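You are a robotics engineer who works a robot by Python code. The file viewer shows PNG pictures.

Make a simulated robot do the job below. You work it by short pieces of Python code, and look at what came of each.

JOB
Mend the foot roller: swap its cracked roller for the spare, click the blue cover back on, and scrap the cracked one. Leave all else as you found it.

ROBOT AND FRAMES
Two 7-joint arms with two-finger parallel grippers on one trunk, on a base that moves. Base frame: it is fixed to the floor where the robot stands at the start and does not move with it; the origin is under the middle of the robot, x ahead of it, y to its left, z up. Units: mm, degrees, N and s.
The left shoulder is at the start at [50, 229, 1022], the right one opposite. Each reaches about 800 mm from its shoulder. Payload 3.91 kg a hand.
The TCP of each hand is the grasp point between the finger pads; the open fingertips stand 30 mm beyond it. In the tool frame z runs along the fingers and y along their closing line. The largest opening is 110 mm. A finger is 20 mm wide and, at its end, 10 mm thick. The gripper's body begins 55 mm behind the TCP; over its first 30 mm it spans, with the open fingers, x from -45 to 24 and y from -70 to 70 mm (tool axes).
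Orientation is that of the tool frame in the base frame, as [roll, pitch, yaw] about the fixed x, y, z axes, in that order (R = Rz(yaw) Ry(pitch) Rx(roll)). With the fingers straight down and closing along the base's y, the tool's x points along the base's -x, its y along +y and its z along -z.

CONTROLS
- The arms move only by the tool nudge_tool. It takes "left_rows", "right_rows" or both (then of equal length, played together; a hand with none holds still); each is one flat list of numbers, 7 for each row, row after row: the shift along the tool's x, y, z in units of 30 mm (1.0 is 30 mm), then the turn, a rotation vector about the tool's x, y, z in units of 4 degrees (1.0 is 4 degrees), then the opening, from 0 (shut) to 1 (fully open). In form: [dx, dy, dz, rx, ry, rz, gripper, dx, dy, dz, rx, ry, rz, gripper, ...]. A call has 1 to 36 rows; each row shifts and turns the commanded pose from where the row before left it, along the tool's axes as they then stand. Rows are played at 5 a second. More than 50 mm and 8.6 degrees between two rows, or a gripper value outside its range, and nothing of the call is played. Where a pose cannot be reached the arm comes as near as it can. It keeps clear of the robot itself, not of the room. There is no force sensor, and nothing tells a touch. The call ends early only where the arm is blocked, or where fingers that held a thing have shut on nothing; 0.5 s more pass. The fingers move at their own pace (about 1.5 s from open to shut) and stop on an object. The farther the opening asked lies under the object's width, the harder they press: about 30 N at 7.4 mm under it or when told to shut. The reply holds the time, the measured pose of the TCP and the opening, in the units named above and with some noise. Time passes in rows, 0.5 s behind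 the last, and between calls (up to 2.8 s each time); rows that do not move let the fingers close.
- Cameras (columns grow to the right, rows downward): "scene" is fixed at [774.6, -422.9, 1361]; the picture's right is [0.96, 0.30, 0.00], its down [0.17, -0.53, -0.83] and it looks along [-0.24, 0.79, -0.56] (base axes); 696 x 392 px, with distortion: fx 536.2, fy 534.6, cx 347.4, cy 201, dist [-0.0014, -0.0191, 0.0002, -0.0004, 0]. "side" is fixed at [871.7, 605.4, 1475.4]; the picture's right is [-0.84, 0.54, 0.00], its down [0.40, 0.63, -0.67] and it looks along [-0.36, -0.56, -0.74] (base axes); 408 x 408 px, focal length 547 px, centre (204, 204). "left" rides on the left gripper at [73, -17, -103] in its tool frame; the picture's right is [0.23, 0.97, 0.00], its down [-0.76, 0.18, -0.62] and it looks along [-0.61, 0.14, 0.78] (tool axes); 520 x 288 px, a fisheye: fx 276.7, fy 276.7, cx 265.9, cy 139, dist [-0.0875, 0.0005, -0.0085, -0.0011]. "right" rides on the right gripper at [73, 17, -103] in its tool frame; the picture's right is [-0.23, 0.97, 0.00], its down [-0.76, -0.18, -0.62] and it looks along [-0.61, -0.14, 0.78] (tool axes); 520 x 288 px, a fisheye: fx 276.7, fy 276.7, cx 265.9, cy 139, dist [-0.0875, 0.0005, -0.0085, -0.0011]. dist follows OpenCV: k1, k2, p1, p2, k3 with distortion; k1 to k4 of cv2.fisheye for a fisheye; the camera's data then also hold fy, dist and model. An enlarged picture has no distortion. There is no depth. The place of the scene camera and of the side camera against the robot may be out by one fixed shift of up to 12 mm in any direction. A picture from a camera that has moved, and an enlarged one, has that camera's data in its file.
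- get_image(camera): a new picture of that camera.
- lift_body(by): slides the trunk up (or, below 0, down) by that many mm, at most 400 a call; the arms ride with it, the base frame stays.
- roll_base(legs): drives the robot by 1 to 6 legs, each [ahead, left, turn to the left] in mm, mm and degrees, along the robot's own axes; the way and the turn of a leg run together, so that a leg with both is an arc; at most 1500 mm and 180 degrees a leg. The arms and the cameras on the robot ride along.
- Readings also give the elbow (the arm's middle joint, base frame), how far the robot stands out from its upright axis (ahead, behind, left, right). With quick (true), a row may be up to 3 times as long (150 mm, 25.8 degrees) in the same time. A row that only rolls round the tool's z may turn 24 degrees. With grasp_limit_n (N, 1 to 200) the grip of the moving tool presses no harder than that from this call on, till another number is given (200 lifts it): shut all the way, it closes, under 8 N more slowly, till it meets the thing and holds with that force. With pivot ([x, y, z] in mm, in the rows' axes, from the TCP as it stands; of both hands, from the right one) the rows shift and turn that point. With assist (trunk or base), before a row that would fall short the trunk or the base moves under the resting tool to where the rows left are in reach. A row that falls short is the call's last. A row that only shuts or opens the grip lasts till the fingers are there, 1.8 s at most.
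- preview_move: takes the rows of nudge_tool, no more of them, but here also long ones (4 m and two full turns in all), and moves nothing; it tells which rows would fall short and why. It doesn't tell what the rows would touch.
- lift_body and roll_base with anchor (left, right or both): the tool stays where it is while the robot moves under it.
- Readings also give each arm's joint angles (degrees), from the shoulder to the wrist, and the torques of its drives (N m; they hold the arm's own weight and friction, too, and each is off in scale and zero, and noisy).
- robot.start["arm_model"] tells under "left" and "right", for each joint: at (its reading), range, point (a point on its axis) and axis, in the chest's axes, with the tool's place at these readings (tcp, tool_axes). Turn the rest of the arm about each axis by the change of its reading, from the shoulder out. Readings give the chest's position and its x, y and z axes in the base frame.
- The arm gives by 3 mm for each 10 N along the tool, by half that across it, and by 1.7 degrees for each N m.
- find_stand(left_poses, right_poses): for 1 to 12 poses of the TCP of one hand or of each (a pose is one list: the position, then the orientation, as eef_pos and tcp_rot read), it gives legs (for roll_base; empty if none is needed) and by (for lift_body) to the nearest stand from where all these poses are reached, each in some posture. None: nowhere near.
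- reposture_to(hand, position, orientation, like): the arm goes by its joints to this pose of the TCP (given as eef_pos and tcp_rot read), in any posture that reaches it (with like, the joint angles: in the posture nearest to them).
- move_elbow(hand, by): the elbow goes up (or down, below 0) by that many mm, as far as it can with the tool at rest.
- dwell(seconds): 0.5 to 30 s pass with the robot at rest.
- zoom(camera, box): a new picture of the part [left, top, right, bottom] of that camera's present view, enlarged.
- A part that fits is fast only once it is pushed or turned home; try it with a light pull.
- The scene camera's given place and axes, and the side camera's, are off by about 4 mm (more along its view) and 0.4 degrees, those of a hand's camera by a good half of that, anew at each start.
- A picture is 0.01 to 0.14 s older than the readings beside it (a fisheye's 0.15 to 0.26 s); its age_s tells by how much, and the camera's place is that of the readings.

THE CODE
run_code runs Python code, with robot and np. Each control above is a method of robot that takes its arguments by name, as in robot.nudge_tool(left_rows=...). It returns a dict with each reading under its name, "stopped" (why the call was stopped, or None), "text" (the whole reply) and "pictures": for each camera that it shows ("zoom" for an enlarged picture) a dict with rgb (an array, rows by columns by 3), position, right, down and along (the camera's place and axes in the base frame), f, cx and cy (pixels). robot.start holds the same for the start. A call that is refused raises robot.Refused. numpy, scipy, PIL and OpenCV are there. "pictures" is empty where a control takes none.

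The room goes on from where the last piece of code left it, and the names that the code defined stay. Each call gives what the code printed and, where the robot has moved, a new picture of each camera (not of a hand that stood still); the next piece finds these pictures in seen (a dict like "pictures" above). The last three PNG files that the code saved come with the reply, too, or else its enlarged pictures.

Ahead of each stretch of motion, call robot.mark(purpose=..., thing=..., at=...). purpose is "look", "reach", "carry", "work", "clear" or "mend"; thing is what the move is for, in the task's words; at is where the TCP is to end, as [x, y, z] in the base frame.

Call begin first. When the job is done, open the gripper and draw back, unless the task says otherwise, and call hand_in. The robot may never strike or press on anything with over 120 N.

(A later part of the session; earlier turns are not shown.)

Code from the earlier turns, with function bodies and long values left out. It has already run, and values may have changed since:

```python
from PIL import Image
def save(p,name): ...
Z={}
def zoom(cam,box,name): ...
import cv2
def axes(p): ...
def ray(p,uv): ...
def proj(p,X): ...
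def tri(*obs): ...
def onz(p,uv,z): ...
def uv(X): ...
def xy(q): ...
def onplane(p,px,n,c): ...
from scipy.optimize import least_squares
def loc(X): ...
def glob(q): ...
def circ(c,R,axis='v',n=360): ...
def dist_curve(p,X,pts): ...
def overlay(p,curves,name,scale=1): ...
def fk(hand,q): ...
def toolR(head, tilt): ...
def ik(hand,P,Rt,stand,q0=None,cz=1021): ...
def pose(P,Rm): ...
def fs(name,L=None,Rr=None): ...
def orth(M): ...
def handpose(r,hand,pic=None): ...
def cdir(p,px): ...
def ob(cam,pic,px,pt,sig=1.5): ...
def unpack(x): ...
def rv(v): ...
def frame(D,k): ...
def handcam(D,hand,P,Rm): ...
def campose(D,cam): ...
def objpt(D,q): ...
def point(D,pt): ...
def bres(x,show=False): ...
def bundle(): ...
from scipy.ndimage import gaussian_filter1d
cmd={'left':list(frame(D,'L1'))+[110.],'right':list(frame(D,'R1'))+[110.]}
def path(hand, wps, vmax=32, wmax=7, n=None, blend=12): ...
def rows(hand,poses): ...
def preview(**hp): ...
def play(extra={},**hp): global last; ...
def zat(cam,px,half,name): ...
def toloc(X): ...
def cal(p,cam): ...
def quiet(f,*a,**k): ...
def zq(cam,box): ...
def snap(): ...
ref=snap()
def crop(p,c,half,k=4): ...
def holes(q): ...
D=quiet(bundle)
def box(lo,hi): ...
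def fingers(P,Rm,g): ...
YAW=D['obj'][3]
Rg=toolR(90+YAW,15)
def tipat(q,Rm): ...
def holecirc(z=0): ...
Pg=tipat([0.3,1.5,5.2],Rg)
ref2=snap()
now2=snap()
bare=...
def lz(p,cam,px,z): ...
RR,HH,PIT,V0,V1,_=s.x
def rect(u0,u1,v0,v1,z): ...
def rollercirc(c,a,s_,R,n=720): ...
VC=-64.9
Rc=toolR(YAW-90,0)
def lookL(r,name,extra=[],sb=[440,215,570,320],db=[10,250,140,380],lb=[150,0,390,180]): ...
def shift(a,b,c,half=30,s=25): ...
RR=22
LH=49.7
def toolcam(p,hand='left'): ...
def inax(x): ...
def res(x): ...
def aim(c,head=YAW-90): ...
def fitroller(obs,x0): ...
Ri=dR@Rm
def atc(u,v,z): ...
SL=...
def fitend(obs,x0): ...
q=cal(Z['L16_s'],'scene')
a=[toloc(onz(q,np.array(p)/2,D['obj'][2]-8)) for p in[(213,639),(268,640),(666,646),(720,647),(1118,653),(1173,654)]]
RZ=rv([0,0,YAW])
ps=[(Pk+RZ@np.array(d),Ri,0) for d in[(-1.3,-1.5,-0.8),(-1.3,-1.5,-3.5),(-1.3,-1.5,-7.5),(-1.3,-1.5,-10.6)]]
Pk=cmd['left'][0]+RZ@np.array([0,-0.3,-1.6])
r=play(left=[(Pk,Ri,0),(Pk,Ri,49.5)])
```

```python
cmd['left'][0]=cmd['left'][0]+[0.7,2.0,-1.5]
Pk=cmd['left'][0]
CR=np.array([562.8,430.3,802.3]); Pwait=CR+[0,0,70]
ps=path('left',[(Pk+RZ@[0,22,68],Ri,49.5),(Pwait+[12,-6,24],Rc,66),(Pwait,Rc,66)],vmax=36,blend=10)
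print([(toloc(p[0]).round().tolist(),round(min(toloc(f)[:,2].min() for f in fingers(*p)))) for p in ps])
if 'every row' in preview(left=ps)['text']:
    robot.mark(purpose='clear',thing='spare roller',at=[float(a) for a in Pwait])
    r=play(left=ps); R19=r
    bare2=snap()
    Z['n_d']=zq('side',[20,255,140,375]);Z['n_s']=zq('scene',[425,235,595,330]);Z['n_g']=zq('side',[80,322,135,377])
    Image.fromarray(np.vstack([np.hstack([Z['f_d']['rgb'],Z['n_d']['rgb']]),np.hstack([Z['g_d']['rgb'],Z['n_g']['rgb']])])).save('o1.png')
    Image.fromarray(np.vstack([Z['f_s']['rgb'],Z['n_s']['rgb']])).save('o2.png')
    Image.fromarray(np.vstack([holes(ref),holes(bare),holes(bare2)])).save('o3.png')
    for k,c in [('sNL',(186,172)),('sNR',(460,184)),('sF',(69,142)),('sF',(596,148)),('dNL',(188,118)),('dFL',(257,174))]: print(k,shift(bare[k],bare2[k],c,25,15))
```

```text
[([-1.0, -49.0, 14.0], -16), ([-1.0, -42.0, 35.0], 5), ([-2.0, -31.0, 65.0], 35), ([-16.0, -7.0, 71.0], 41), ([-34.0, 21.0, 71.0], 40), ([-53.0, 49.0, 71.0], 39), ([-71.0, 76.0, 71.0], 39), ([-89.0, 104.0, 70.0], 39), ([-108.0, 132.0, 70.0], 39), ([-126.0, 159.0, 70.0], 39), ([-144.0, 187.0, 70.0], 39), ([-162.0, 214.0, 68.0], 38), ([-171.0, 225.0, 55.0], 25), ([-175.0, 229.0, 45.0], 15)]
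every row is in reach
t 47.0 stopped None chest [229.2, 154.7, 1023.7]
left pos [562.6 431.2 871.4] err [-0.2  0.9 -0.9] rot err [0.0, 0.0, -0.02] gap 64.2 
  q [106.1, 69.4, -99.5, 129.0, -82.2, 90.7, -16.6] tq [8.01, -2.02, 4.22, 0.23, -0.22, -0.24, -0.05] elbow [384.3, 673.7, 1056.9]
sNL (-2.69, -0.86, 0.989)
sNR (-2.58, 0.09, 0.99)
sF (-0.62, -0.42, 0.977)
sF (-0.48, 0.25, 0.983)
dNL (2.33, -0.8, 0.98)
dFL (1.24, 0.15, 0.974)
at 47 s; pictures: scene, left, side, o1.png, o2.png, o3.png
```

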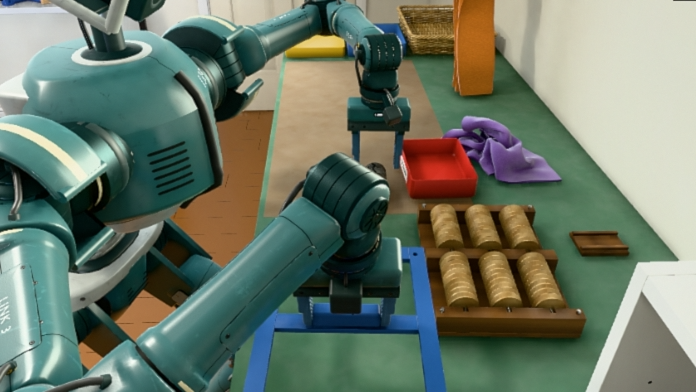

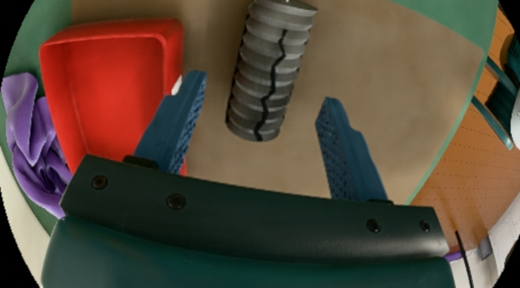

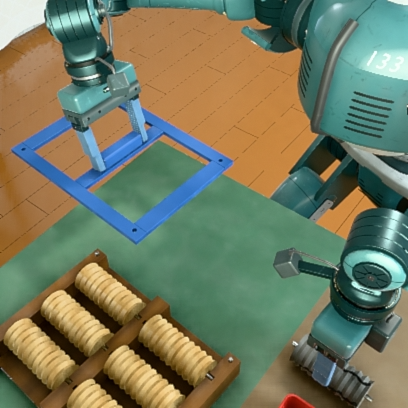

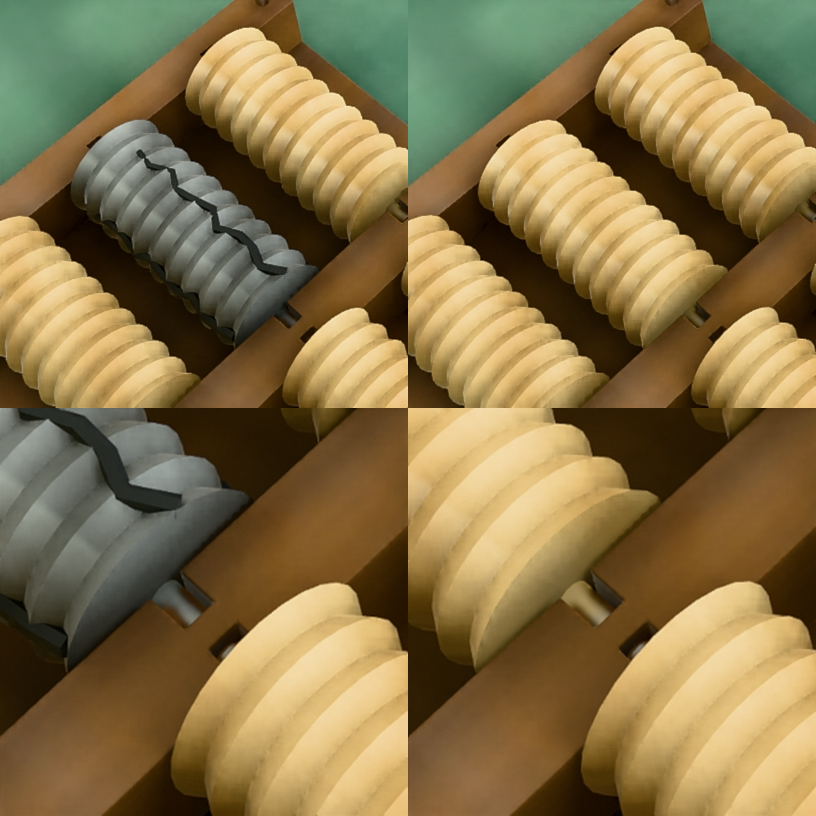

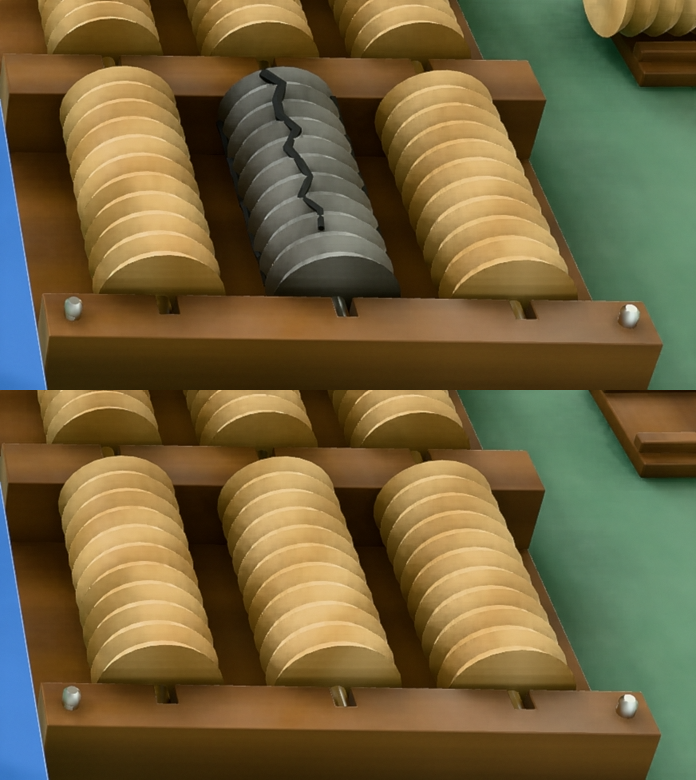

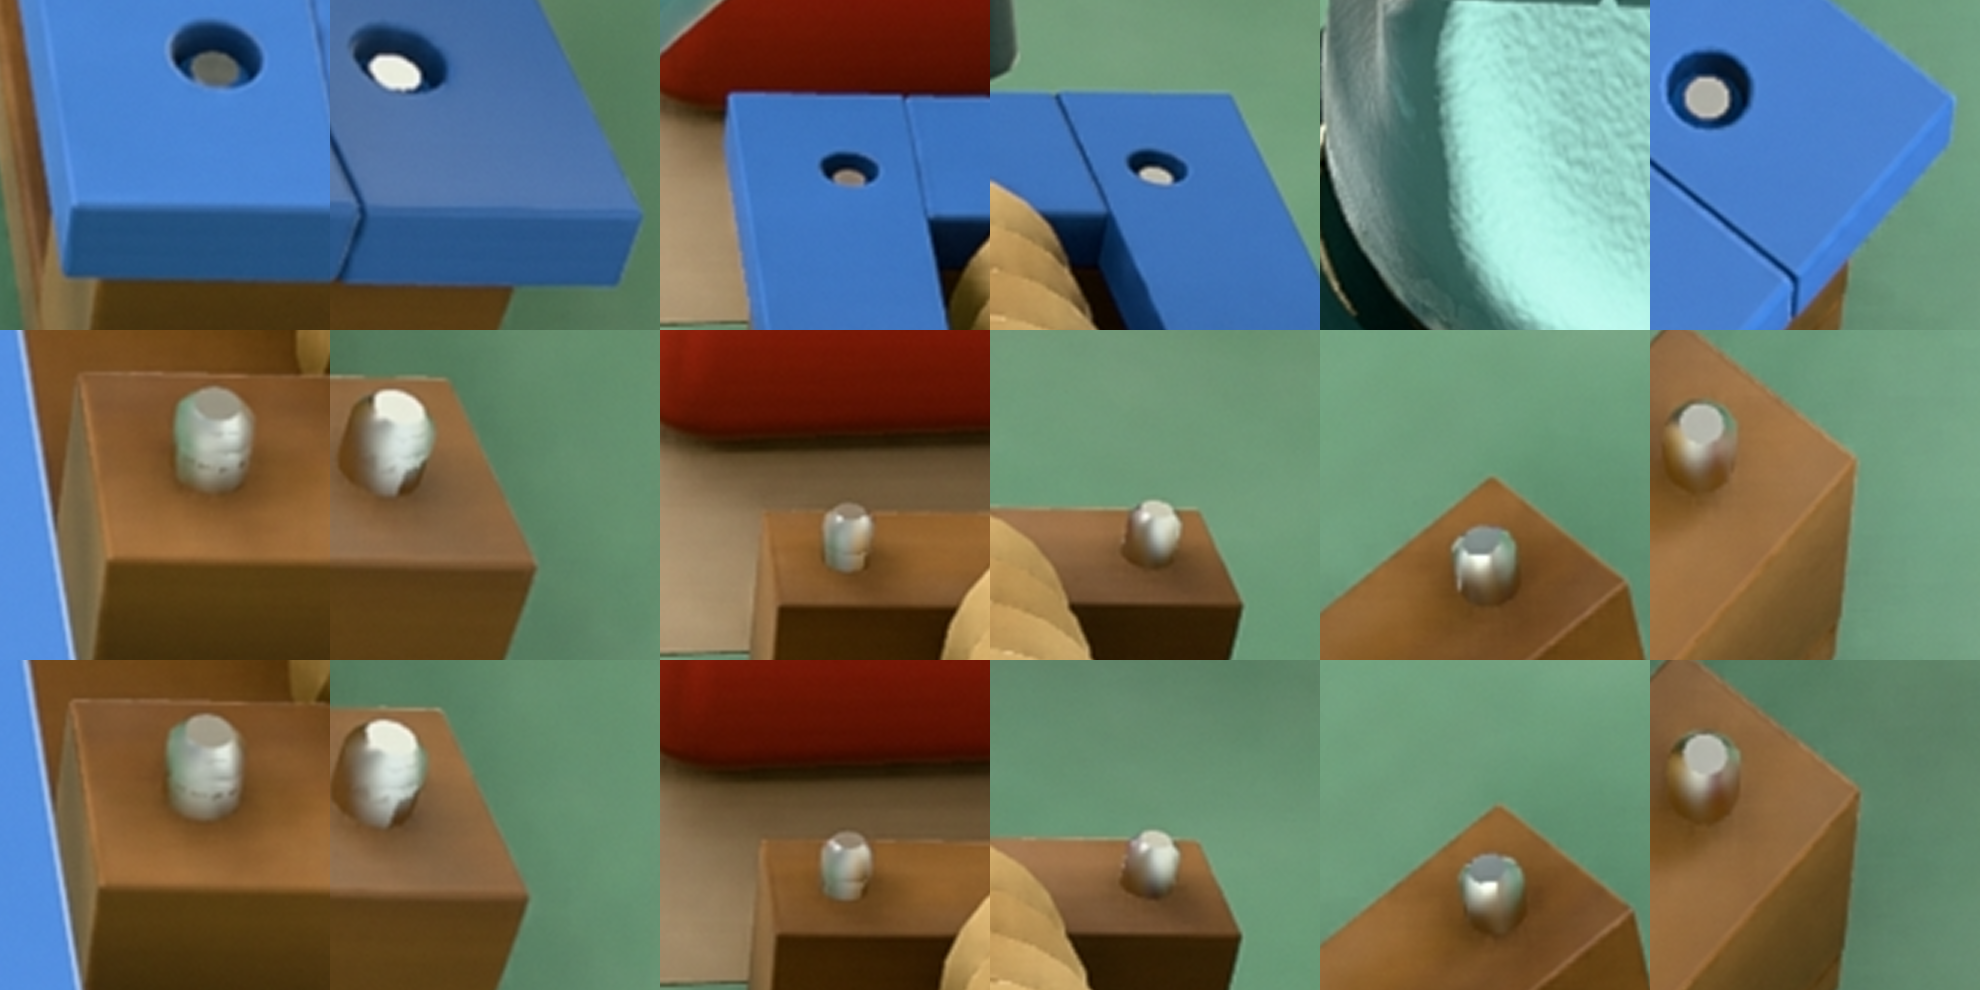

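```python
sh=[shift(bare['rH'],bare2['rH'],c,22,15) for c in[(135,275),(385,215),(385,270),(40,285),(480,180)]]; print(sh)
Pg2=Pg+RZ@[-0.8,0,0]
ps=path('right',[(Pg2+[0,0,51],Rg,0),(Pg2+[0,0,14],Rg,0)],vmax=26,blend=8); ps+=[ps[-1]]; print([np.round(p[0]-Pg2).tolist() for p in ps[-6:]])
if max(abs(a[0])+abs(a[1]) for a in sh)<3 and 'every row' in preview(right=ps)['text']:
    robot.mark(purpose='carry',thing='blue cover',at=[float(a) for a in Pg2])
    r=play(right=ps); R20=r
    now3=snap()
    Image.fromarray(np.vstack([np.hstack([q['sNL']['rgb'],q['sNR']['rgb']]) for q in(now2,now3)])).save('o1.png')
    Image.fromarray(np.hstack([q['rH']['rgb'] for q in(now2,now3)])).save('o2.png')
    Image.fromarray(np.hstack([q['dFL']['rgb'] for q in(now2,now3)])).save('o3.png')
```

```text
[(0.03, 0.05, 0.997), (0.02, 0.03, 0.998), (-0.05, -0.18, 0.99), (-0.1, -0.04, 0.982), (0.23, 0.08, 0.996)]
[[-18.0, -31.0, 51.0], [-6.0, -10.0, 51.0], [-0.0, -0.0, 38.0], [-0.0, -0.0, 22.0], [0.0, 0.0, 14.0], [0.0, 0.0, 14.0]]
every row is in reach
t 50.5 stopped None chest [229.2, 154.7, 1023.7]
right pos [797.9 256.2 875.7] err [1.3 2.1 0.6] rot err [-0.07, -0.12, 0.05] gap 79.5 
  q [88.8, -10.5, -73.6, 33.1, -91.6, 90.7, -61.0] tq [16.96, -0.23, 3.9, 1.41, 0.24, -0.2, 0.08] elbow [585.7, 15.2, 1021.5]
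at 50 s; pictures: scene, right, side, o1.png, o2.png, o3.png
```

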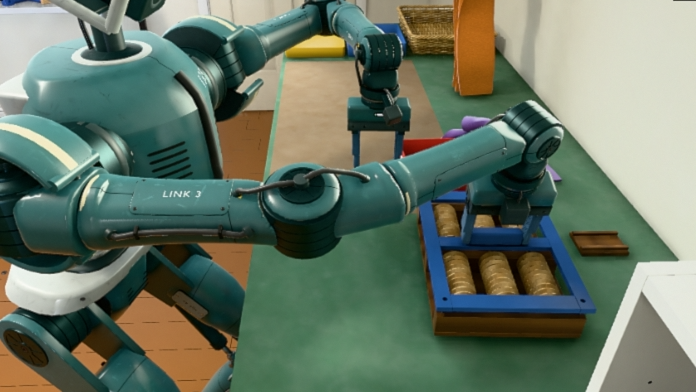

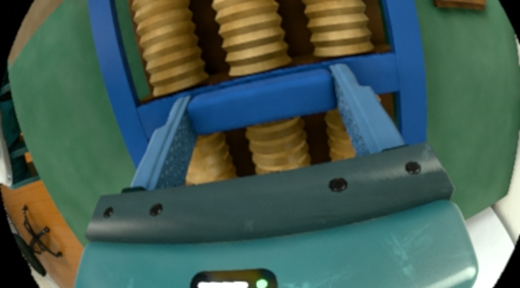

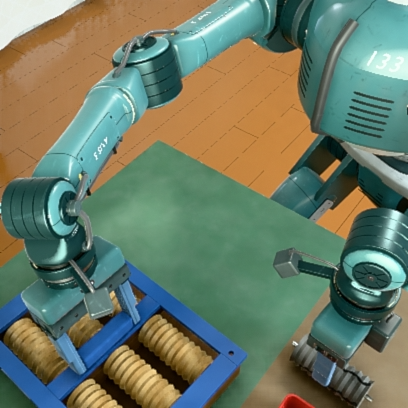

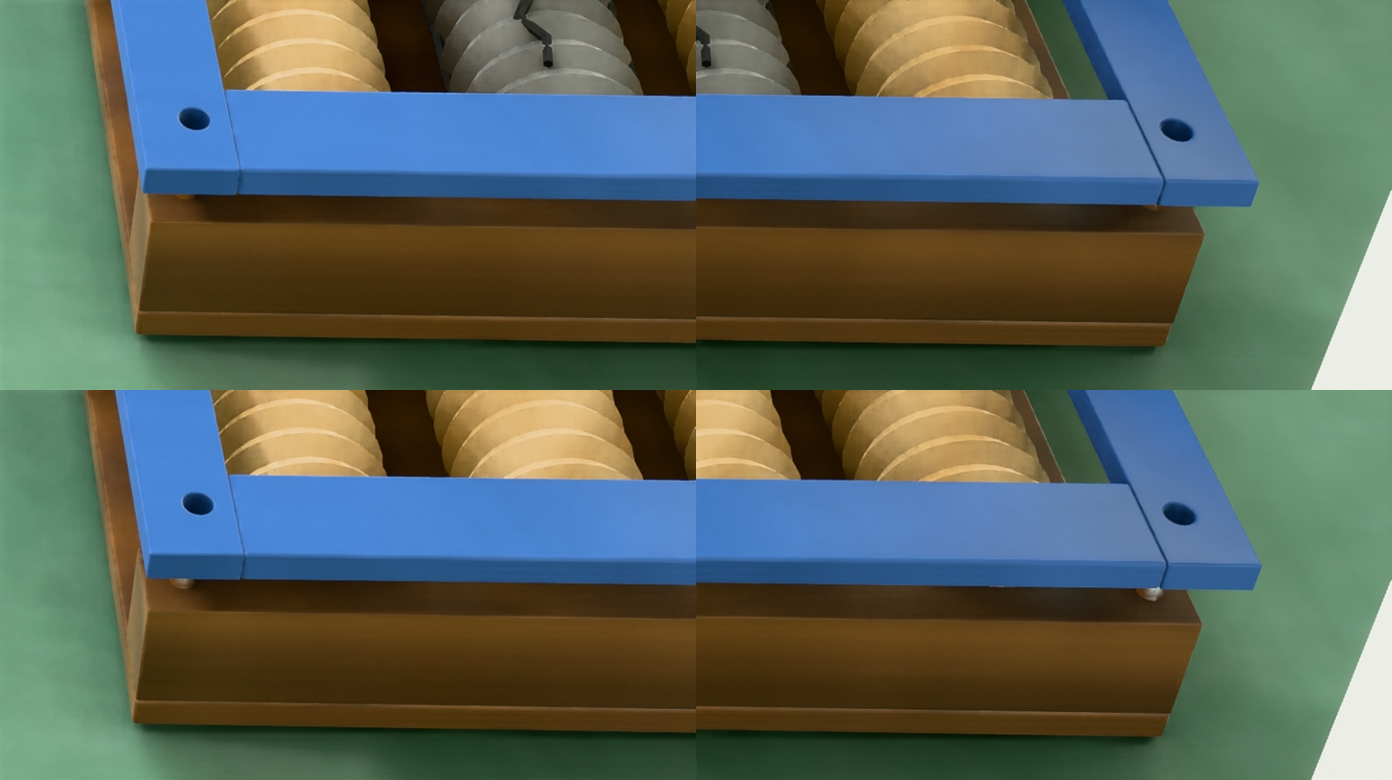

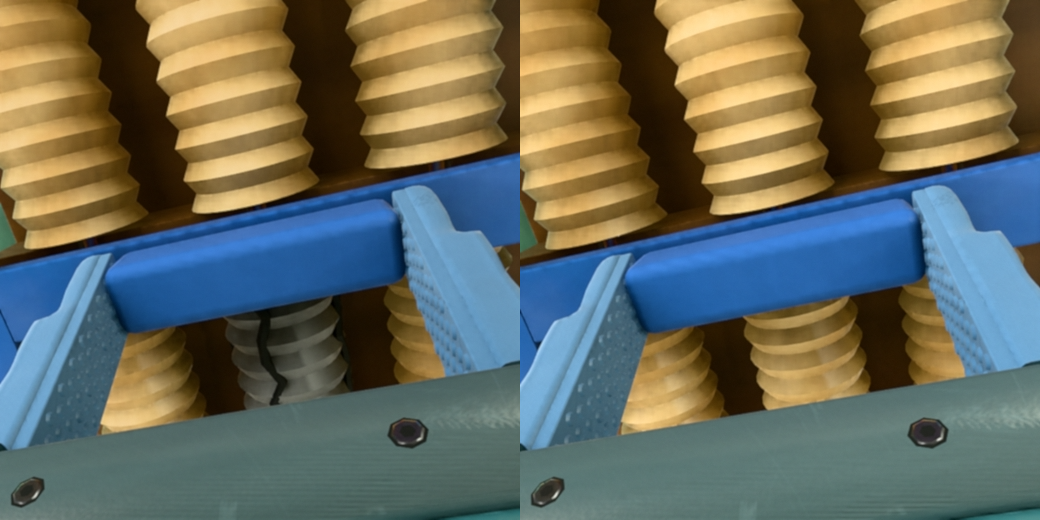

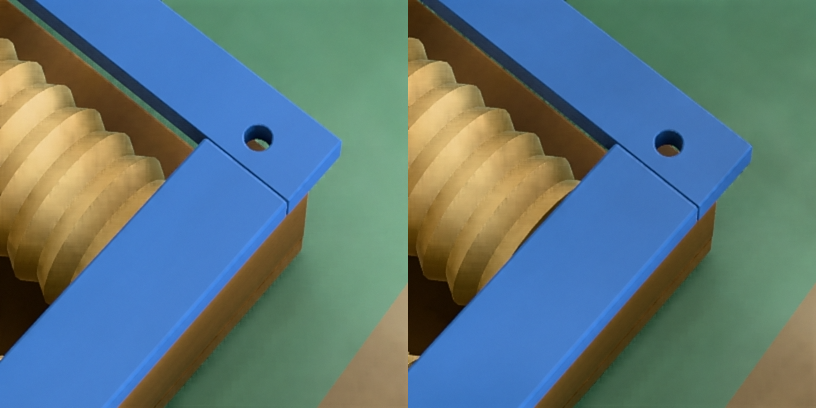

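```python
HP={'sNL':('scene','NL',(186.7,163.0),(-2.3,1.0)),'sNR':('scene','NR',(462.5,173.9),(-1.0,1.6)),'dFL':('side','FL',(259.5,169.5),(-0.7,-1.3))}
TG={k:lz(ref[k],c,np.add(p,d),0) for k,(c,h_,p,d) in HP.items()}; print(TG)
def holecentre(p,g):
    im=p['rgb'].astype(np.float32).sum(2); pts=[]; g=np.array(g,float)
    for it in range(3):
        pts=[]
        for t in np.linspace(0,2*np.pi,48,endpoint=False):
            rr=np.arange(8,21,0.25); d=np.array([np.cos(t),np.sin(t)]); xy_=(g+rr[:,None]*d).astype(np.float32)
            v=cv2.remap(im,xy_[None,:,0],xy_[None,:,1],cv2.INTER_CUBIC)[0]; gr=np.gradient(gaussian_filter1d(v,2)); pts.append(g+rr[gr.argmax()]*d)
        e=cv2.fitEllipse(np.array(pts,np.float32)); g=np.array(e[0])
    return g,e[1]
def coverpose(px):
    def res(x):
        r=[]
        for k,p in px.items():
            X=objpt(D,rv(x[3:6])@TG[k]+x[:3]); r+=list((proj(cal(ref[k],HP[k][0]),X)[0]-p)/0.5)
        return r+[x[3]/0.12,x[4]/0.12]
    s=least_squares(res,np.zeros(6)); print('cover',np.round(s.x,2).tolist(),s.fun); return s.x
for q,gs in[(now2,[(194,118),(481,130),(258,138)]),(now3,[(198,113),(483,123),(261,143)])]:
    px={k:holecentre(q[k],g)[0] for k,g in zip(HP,gs)}; print(px); xc=coverpose(px)
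print([shift(now2['rH'],now3['rH'],c,22,15) for c in[(130,215),(200,195),(305,180),(370,150)]])
```

```text
{'sNL': array([ -93.5, -127. ,    0. ]), 'sNR': array([  92.9, -127. ,    0. ]), 'dFL': array([-93.6, 126.6,   0. ])}
{'sNL': array([193.9, 118.5]), 'sNR': array([479.9, 129.6]), 'dFL': array([258. , 137.7])}
cover [0.2, -0.67, 15.13, -0.01, 0.04, 0.08] [-0.7  0.1  1.1  0.3  0.7  0.  -0.1  0.3]
{'sNL': array([197.6, 113.4]), 'sNR': array([482.3, 123.3]), 'dFL': array([260.6, 143.1])}
cover [1.09, 0.85, 15.39, -0.02, 0.0, 0.15] [-0.7 -0.   1.1  0.4  0.8 -0.  -0.2  0. ]
[(-1.03, 0.97, 0.983), (-2.23, 1.7, 0.989), (-5.22, 1.83, 0.975), (-5.54, 2.88, 0.991)]
at 50 s; pictures: none, as the robot has not moved
```

```python
Pk=cmd['right'][0]+RZ@[-1.1,-0.8,0]; Rg2=rv([0,0,-0.12])@Rg
ps=[(Pk+[0,0,-d],Rg2,0) for d in(2,6,10,13,14.6)]
r=play(right=ps); R21=r
now4=snap()
Image.fromarray(np.vstack([holes(ref),holes(ref2),holes(now4)])).save('o1.png')
Image.fromarray(np.hstack([q['rH']['rgb'] for q in(ref2,now4)])).save('o2.png')
def cmp(q):
    px={}
    for k,c in[('sNL',(146,218)),('sNR',(532,228)),('dFL',(330,178))]:
        s_=shift(ref[k],q[k],c,14,25); px[k]=np.add(HP[k][2],s_[:2]); print(k,'cover corner',s_)
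    print('frame',shift(bare2['sNL'],q['sNL'],(145,320),20,25),shift(bare2['sNR'],q['sNR'],(462,332),20,25),shift(bare2['dFL'],q['dFL'],(298,256),12,25))
    print('in hand',[shift(now3['rH'],q['rH'],c,16,15) for c in[(135,265),(372,210),(150,320)]])
    return coverpose(px)
cmp(now4);
```

```text
t 51.6 stopped None chest [227.4, 154.7, 1023.6]
right pos [796.7 254.7 866.7] err [0.9 1.6 6.2] rot err [0.03, -0.09, 0.17] gap 79.5 
  q [87.5, -9.4, -74.0, 35.3, -91.8, 89.8, -60.2] tq [10.98, -0.38, 1.82, 1.19, 0.16, 0.96, -0.05] elbow [585.0, 7.9, 1017.1]
sNL cover corner (-2.29, -14.79, 0.969)
sNR cover corner (1.67, -15.28, 0.976)
dFL cover corner (2.83, -15.82, 0.923)
frame (-18.69, -0.99, 0.805) (-0.01, -0.01, 0.984) (-0.0, -0.05, 0.995)
in hand [(0.19, 0.21, 0.982), (0.04, 0.15, 0.989), (-6.55, 1.28, 0.891)]
cover [-0.96, 0.02, 5.24, 0.02, 0.05, 0.18] [ 0.1  0.1 -0.3 -0.3 -0.3  0.1  0.2  0.4]
at 52 s; pictures: scene, right, side, o1.png, o2.png
```

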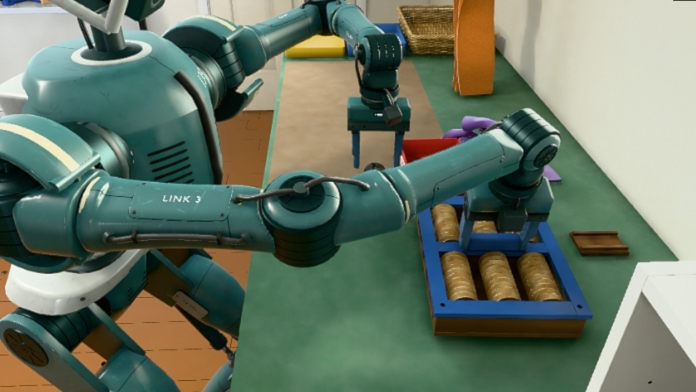

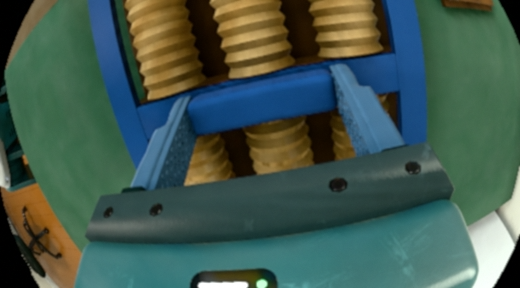

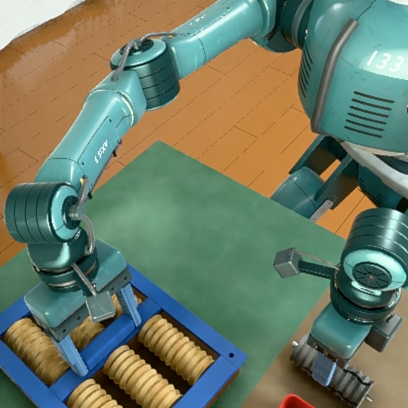

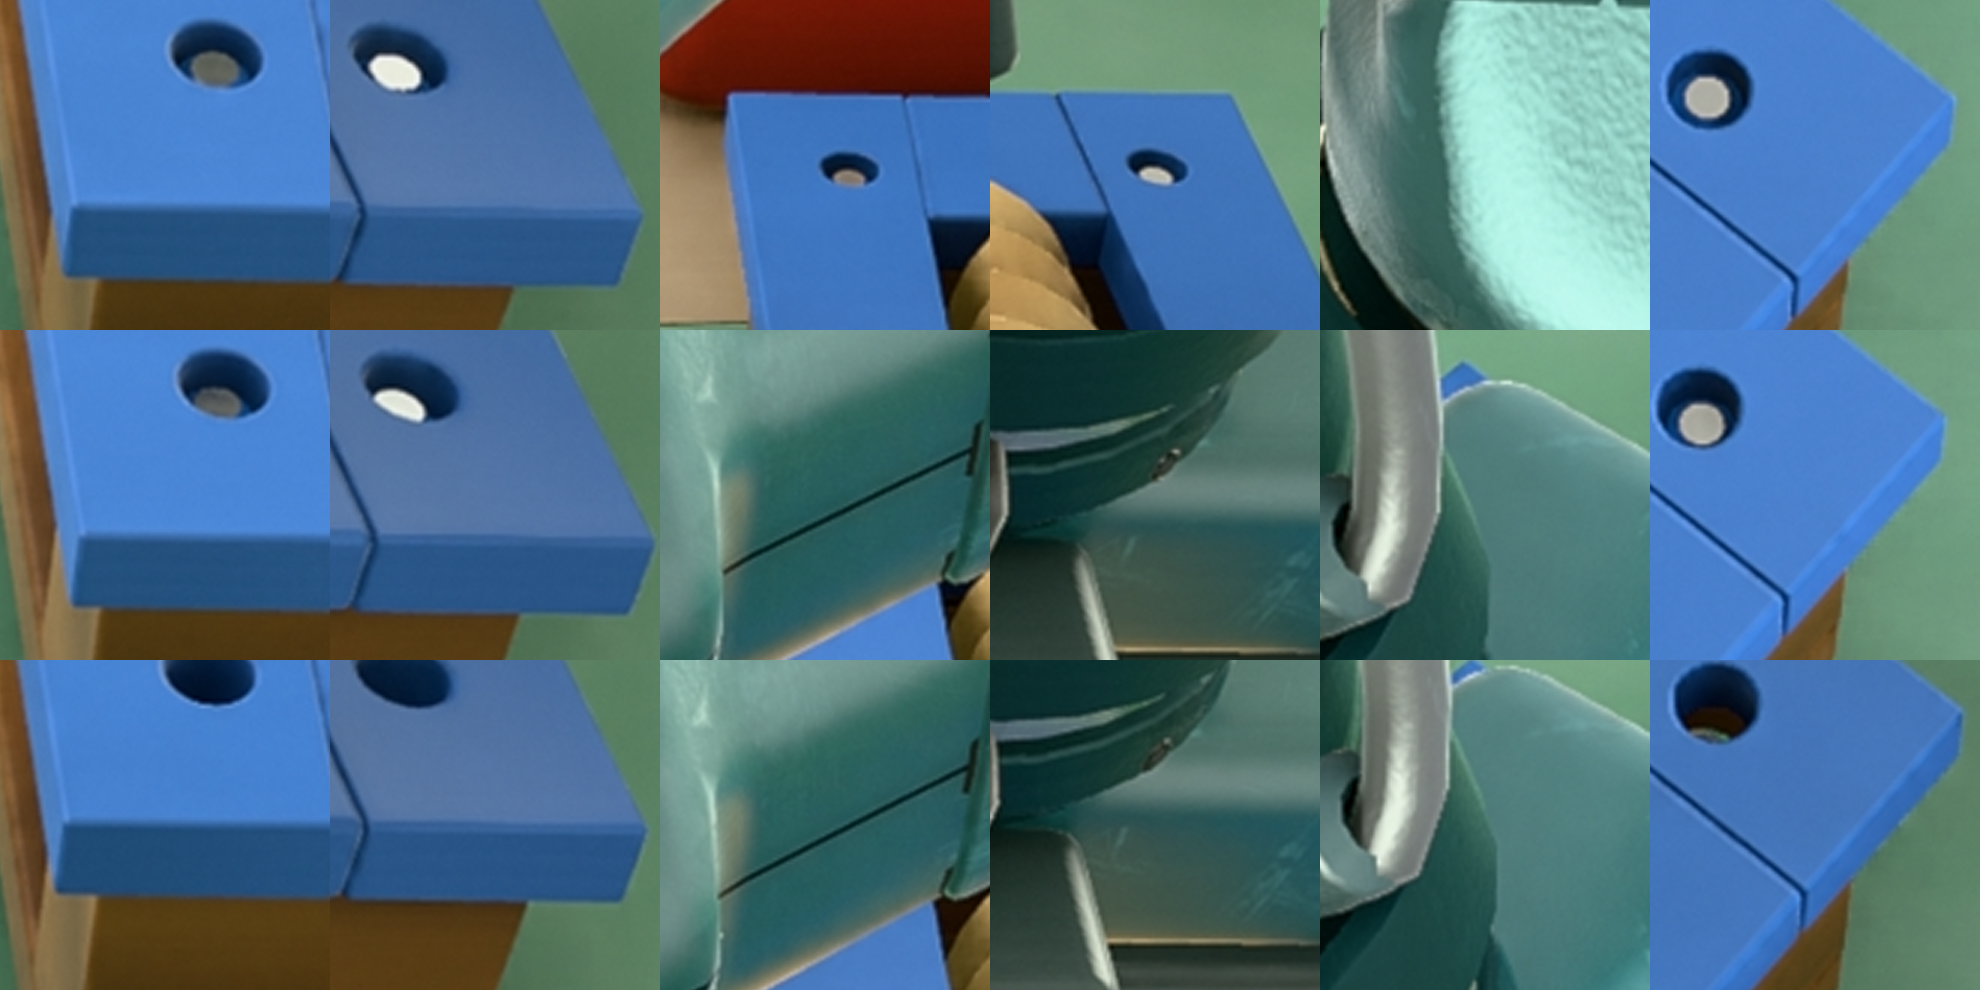

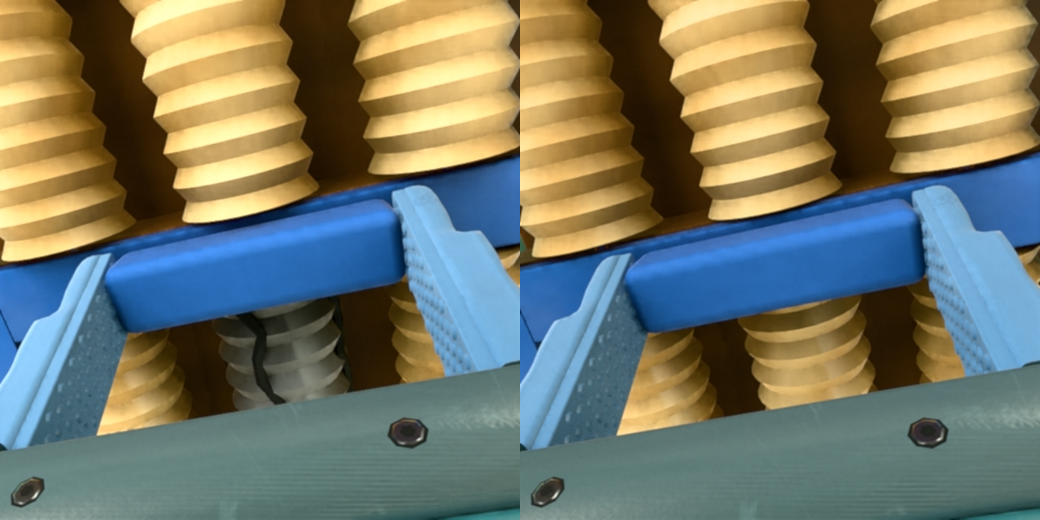

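```python
Pk=cmd['right'][0]+RZ@[1.0,0,0]; Rg2=rv([0,0,-0.25])@Rg
robot.mark(purpose='work',thing='blue cover',at=[float(a) for a in Pg2+[0,0,-1]])
r=play(right=[(Pk+[0,0,-0.5],Rg2,0),(Pk+RZ@[0.2,0,-2.5],Rg2,0),(Pk+RZ@[0.4,0,-4.5],Rg2,0)]); R22=r
now5=snap()
Image.fromarray(np.vstack([holes(ref),holes(ref2),holes(now5)])).save('o1.png')
Image.fromarray(np.hstack([q['rH']['rgb'] for q in(ref2,now5)])).save('o2.png')
cmp(now5);
```

```text
t 52.5 stopped None chest [227.1, 154.7, 1023.5]
right pos [797.2 252.9 859.7] err [ 0.1 -0.5  3.7] rot err [-0.1, -0.03, 0.13] gap 79.5 
  q [87.1, -9.7, -74.3, 34.6, -92.0, 89.4, -60.5] tq [11.92, 0.21, 1.93, 0.59, -0.29, 0.42, 0.02] elbow [585.3, 12.8, 1014.4]
sNL cover corner (-2.84, 0.93, 0.996)
sNR cover corner (-2.04, 1.58, 0.973)
dFL cover corner (-0.51, -1.77, 0.883)
frame (-19.23, -0.49, 0.804) (-0.69, 0.33, 0.969) (0.26, 0.29, 0.979)
in hand [(-1.23, 0.91, 0.979), (0.45, 0.38, 0.974), (-6.65, 1.15, 0.847)]
cover [-0.17, -0.01, -0.01, -0.01, 0.01, -0.0] [-0.4  0.   0.6  0.2  0.4 -0.  -0.1  0.1]
at 53 s; pictures: scene, right, side, o1.png, o2.png
```

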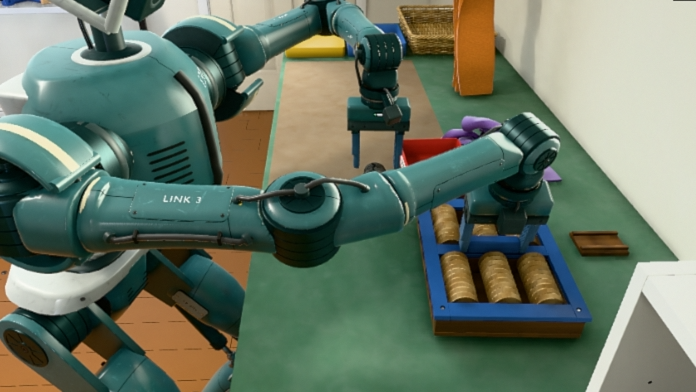

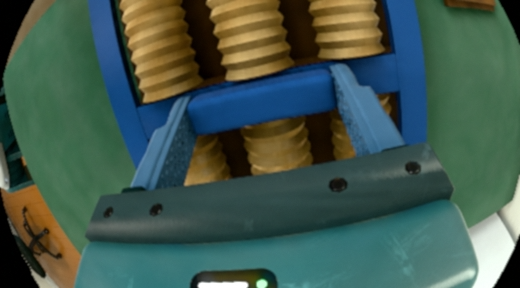

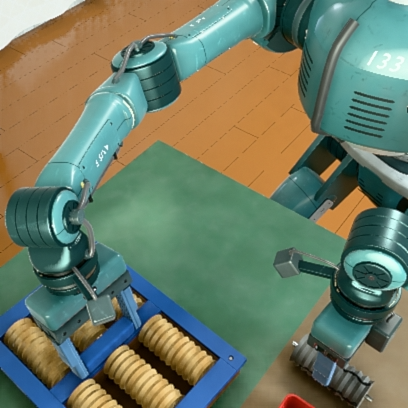

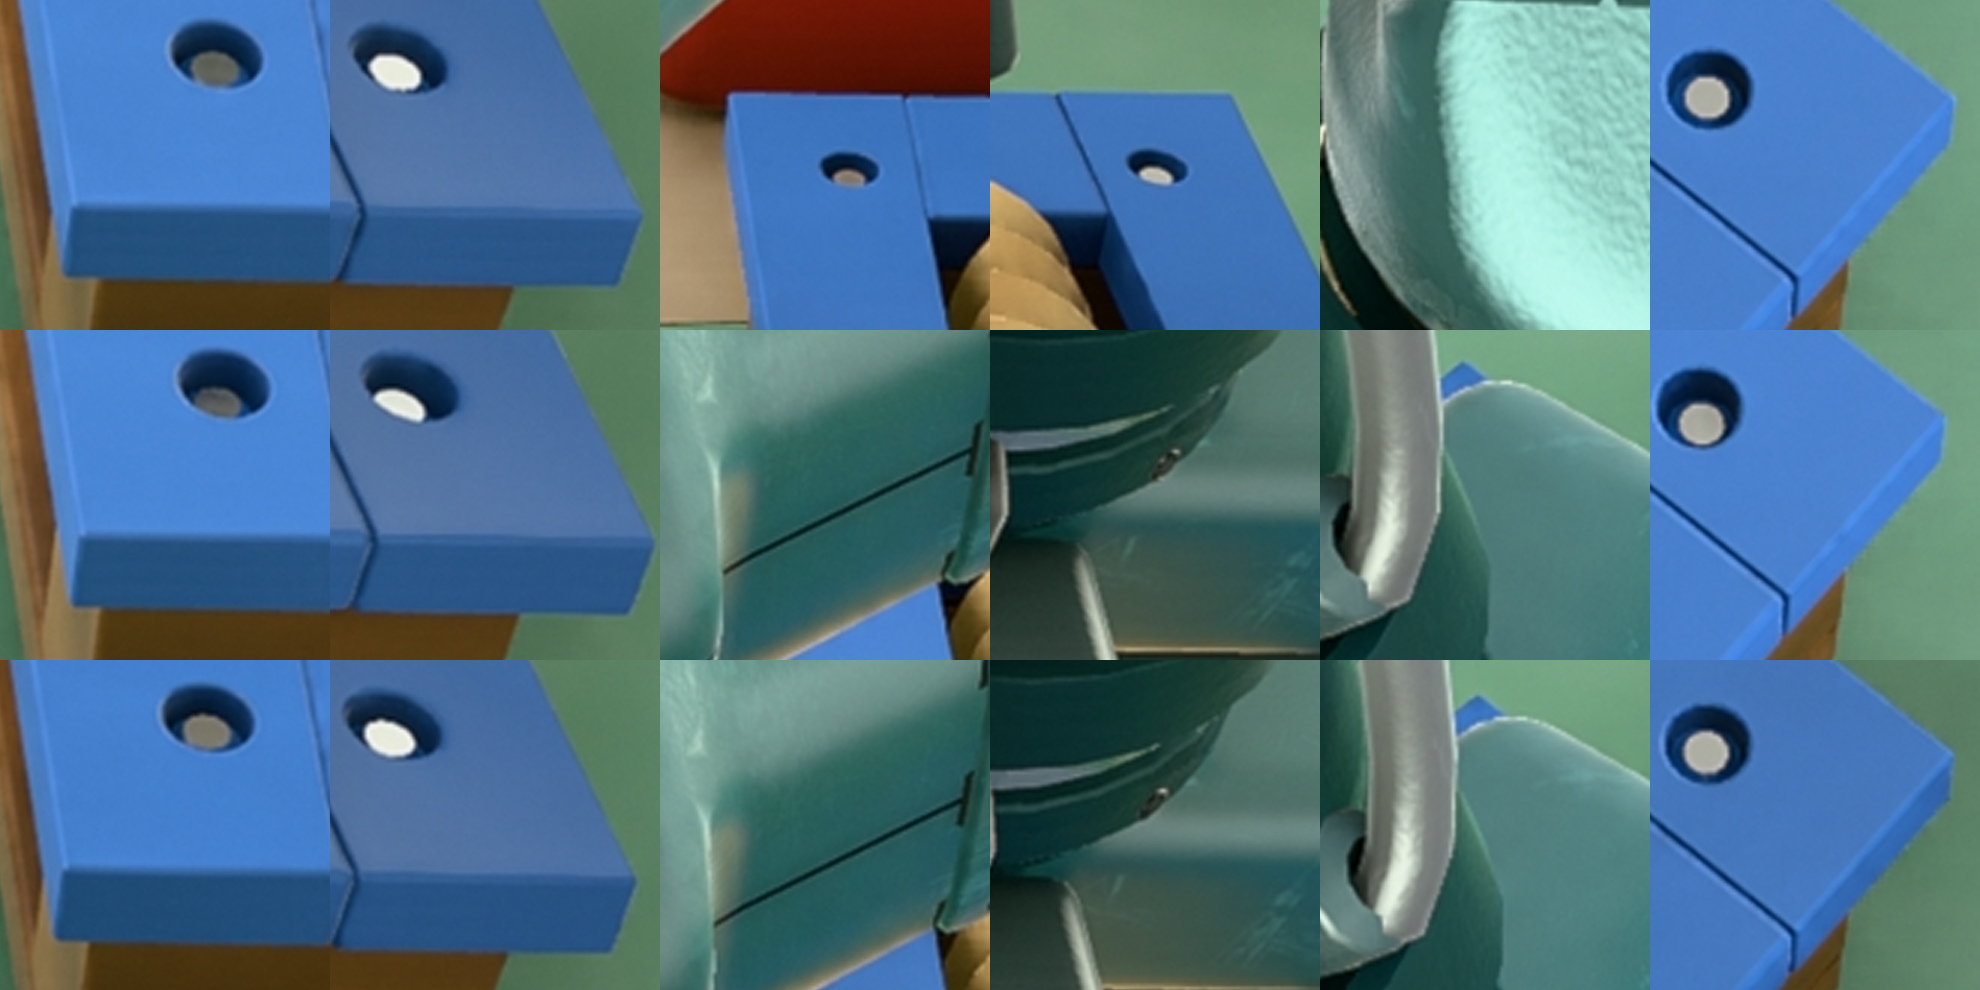

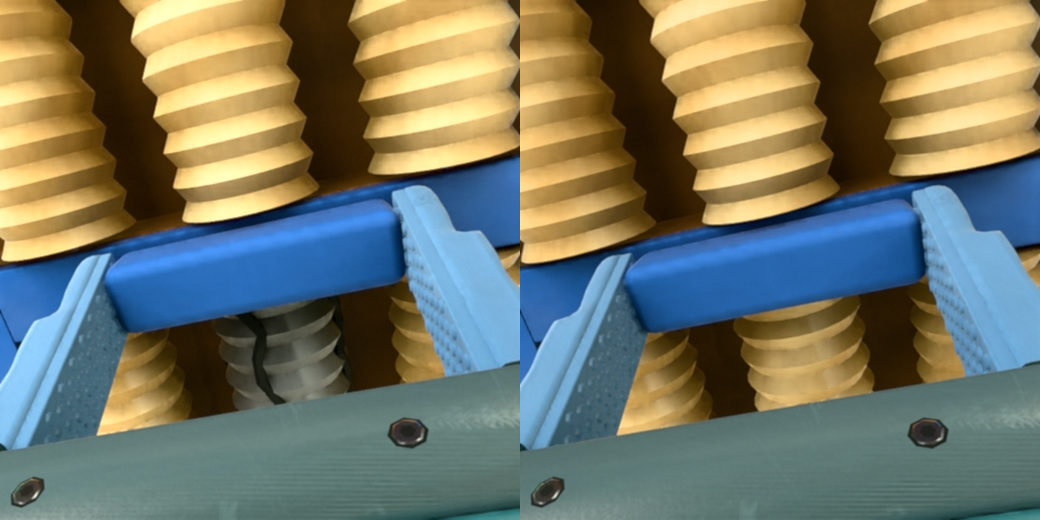

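```python
Pk=cmd['right'][0]; Rg3=rv([0,0,-0.15])@Rg
ps=[(Pk+RZ@np.array(d),Rg3,0) for d in[(0.3,0,-2.5),(0.6,0,-5),(0.6,0,-5),(0,0,-1),(-0.5,0,2.5),(-0.8,0,4.3),(-0.9,0,5.2)]]
r=play(right=ps); R23=r
now6=snap()
Image.fromarray(np.vstack([holes(ref),holes(now5),holes(now6)])).save('o1.png')
cmp(now6);
```

```text
t 54.0 stopped None chest [227.9, 154.7, 1023.2]
right pos [797.2 252.8 859.7] err [ 0.9 -0.4 -1.5] rot err [-0.0, 0.0, 0.03] gap 79.5 
  q [87.1, -9.4, -74.3, 35.2, -91.9, 89.4, -60.2] tq [15.7, -0.24, 4.41, 2.75, 0.61, 0.68, 0.15] elbow [583.5, 7.1, 1013.4]
sNL cover corner (-2.92, 0.82, 0.995)
sNR cover corner (-2.13, 1.59, 0.972)
dFL cover corner (-0.38, -1.89, 0.879)
frame (-19.33, -0.52, 0.802) (-0.78, 0.3, 0.968) (0.29, 0.31, 0.979)
in hand [(-1.24, 0.92, 0.976), (0.68, 0.36, 0.973), (-6.6, 1.12, 0.847)]
cover [-0.19, 0.0, 0.0, -0.01, 0.02, 0.0] [-0.4  0.   0.6  0.1  0.3  0.  -0.   0.2]
at 54 s; pictures: scene, side, o1.png
```

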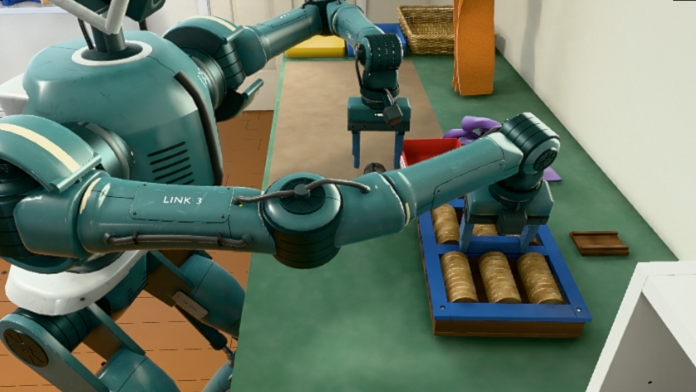

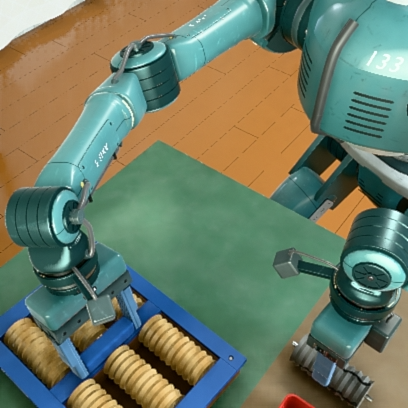

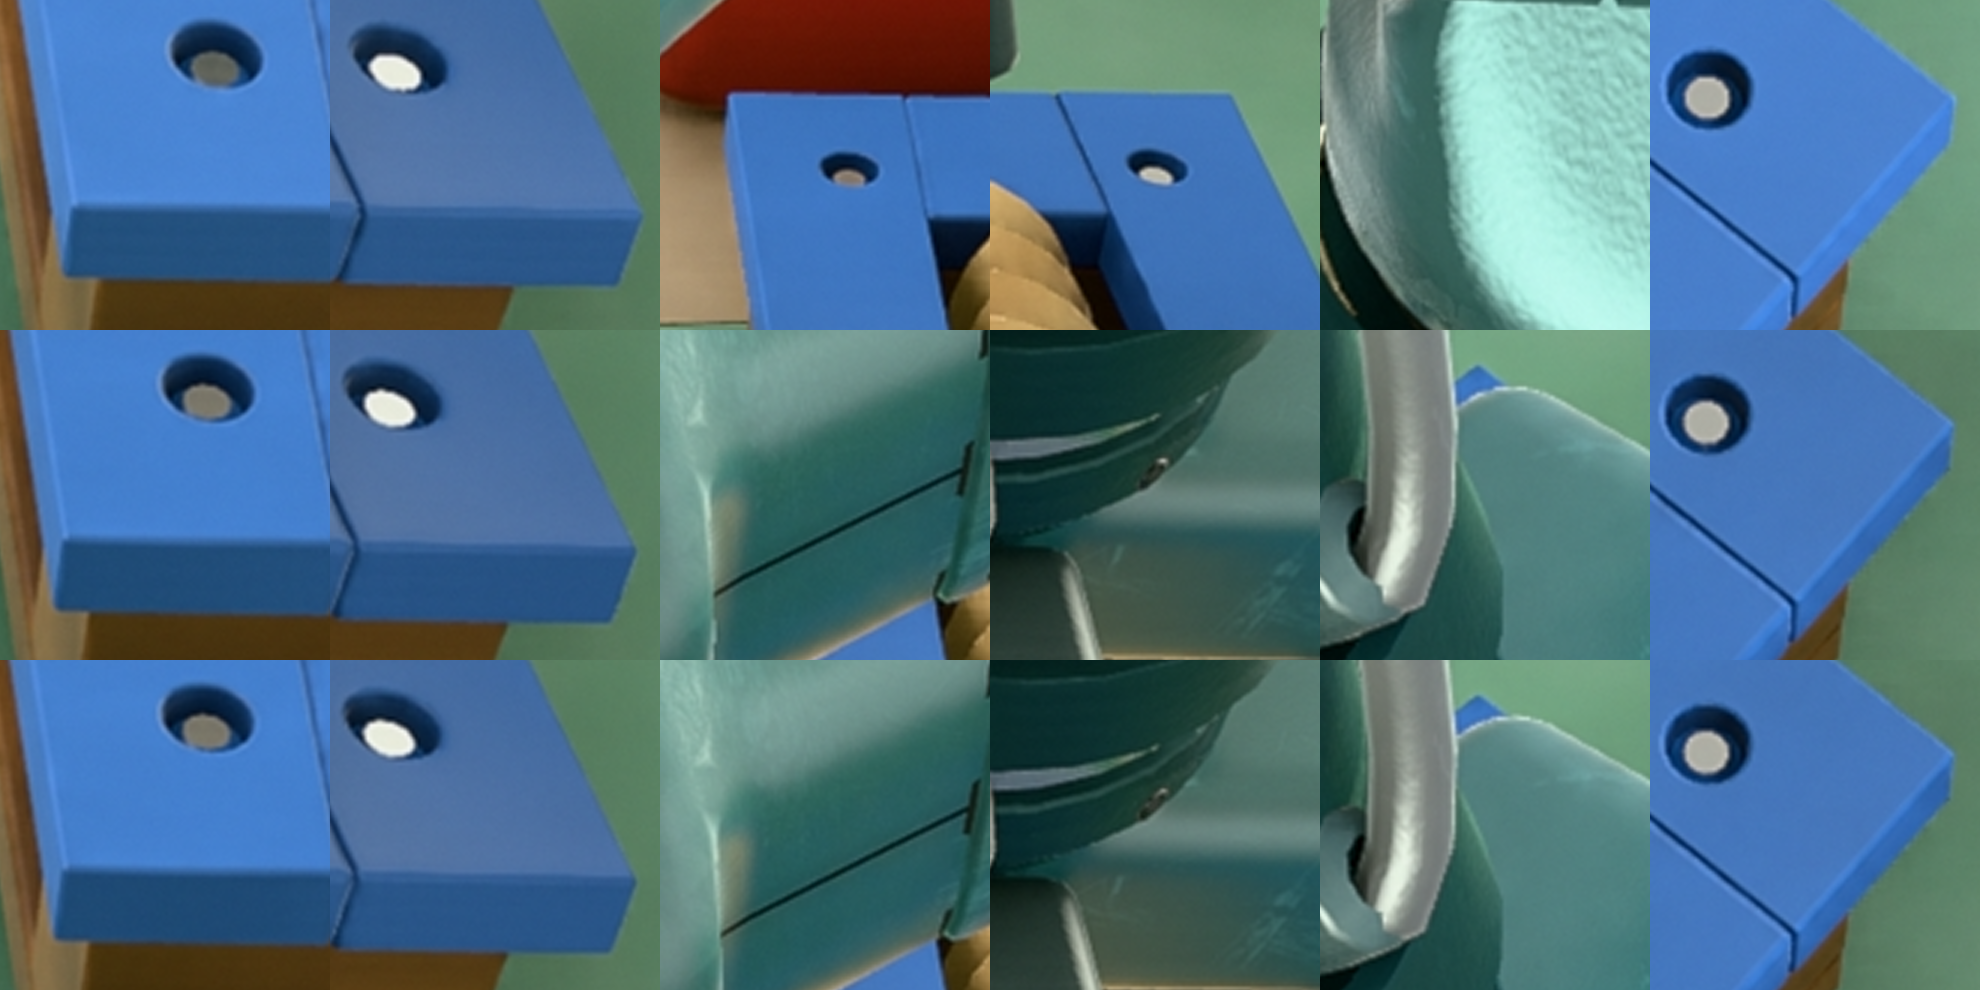

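```python
Pk=cmd['right'][0]
r=play(right=[(Pk+RZ@[0.2,0,1.1],Rg3,0),(Pk+RZ@[0.3,0,2.0],Rg3,0)]); R24=r
now7=snap()
Image.fromarray(np.vstack([holes(ref),holes(now7)])).save('o1.png')
cmp(now7);
```

```text
t 54.8 stopped None chest [227.4, 154.6, 1023.5]
right pos [795.6 254.5 864. ] err [-1.   1.2  0.8] rot err [-0.07, -0.12, 0.0] gap 79.5 
  q [87.5, -9.6, -74.2, 34.9, -91.8, 89.7, -60.3] tq [16.63, -0.74, 4.28, 1.47, 0.28, -0.11, 0.04] elbow [585.8, 4.7, 1014.3]
sNL cover corner (-2.08, -12.03, 0.994)
sNR cover corner (2.16, -11.51, 0.968)
dFL cover corner (0.76, -9.22, 0.91)
frame (-20.8, -0.76, 0.82) (-2.1, 0.61, 0.967) (0.1, -0.18, 0.989)
in hand [(-1.32, 0.88, 0.977), (0.61, 0.38, 0.972), (-6.77, 1.11, 0.849)]
cover [-0.27, 0.04, 4.12, -0.0, -0.03, -0.03] [ 0.2 -0.1 -0.2  0.  -0.1 -0.  -0.  -0.3]
at 55 s; pictures: scene, right, side, o1.png
```

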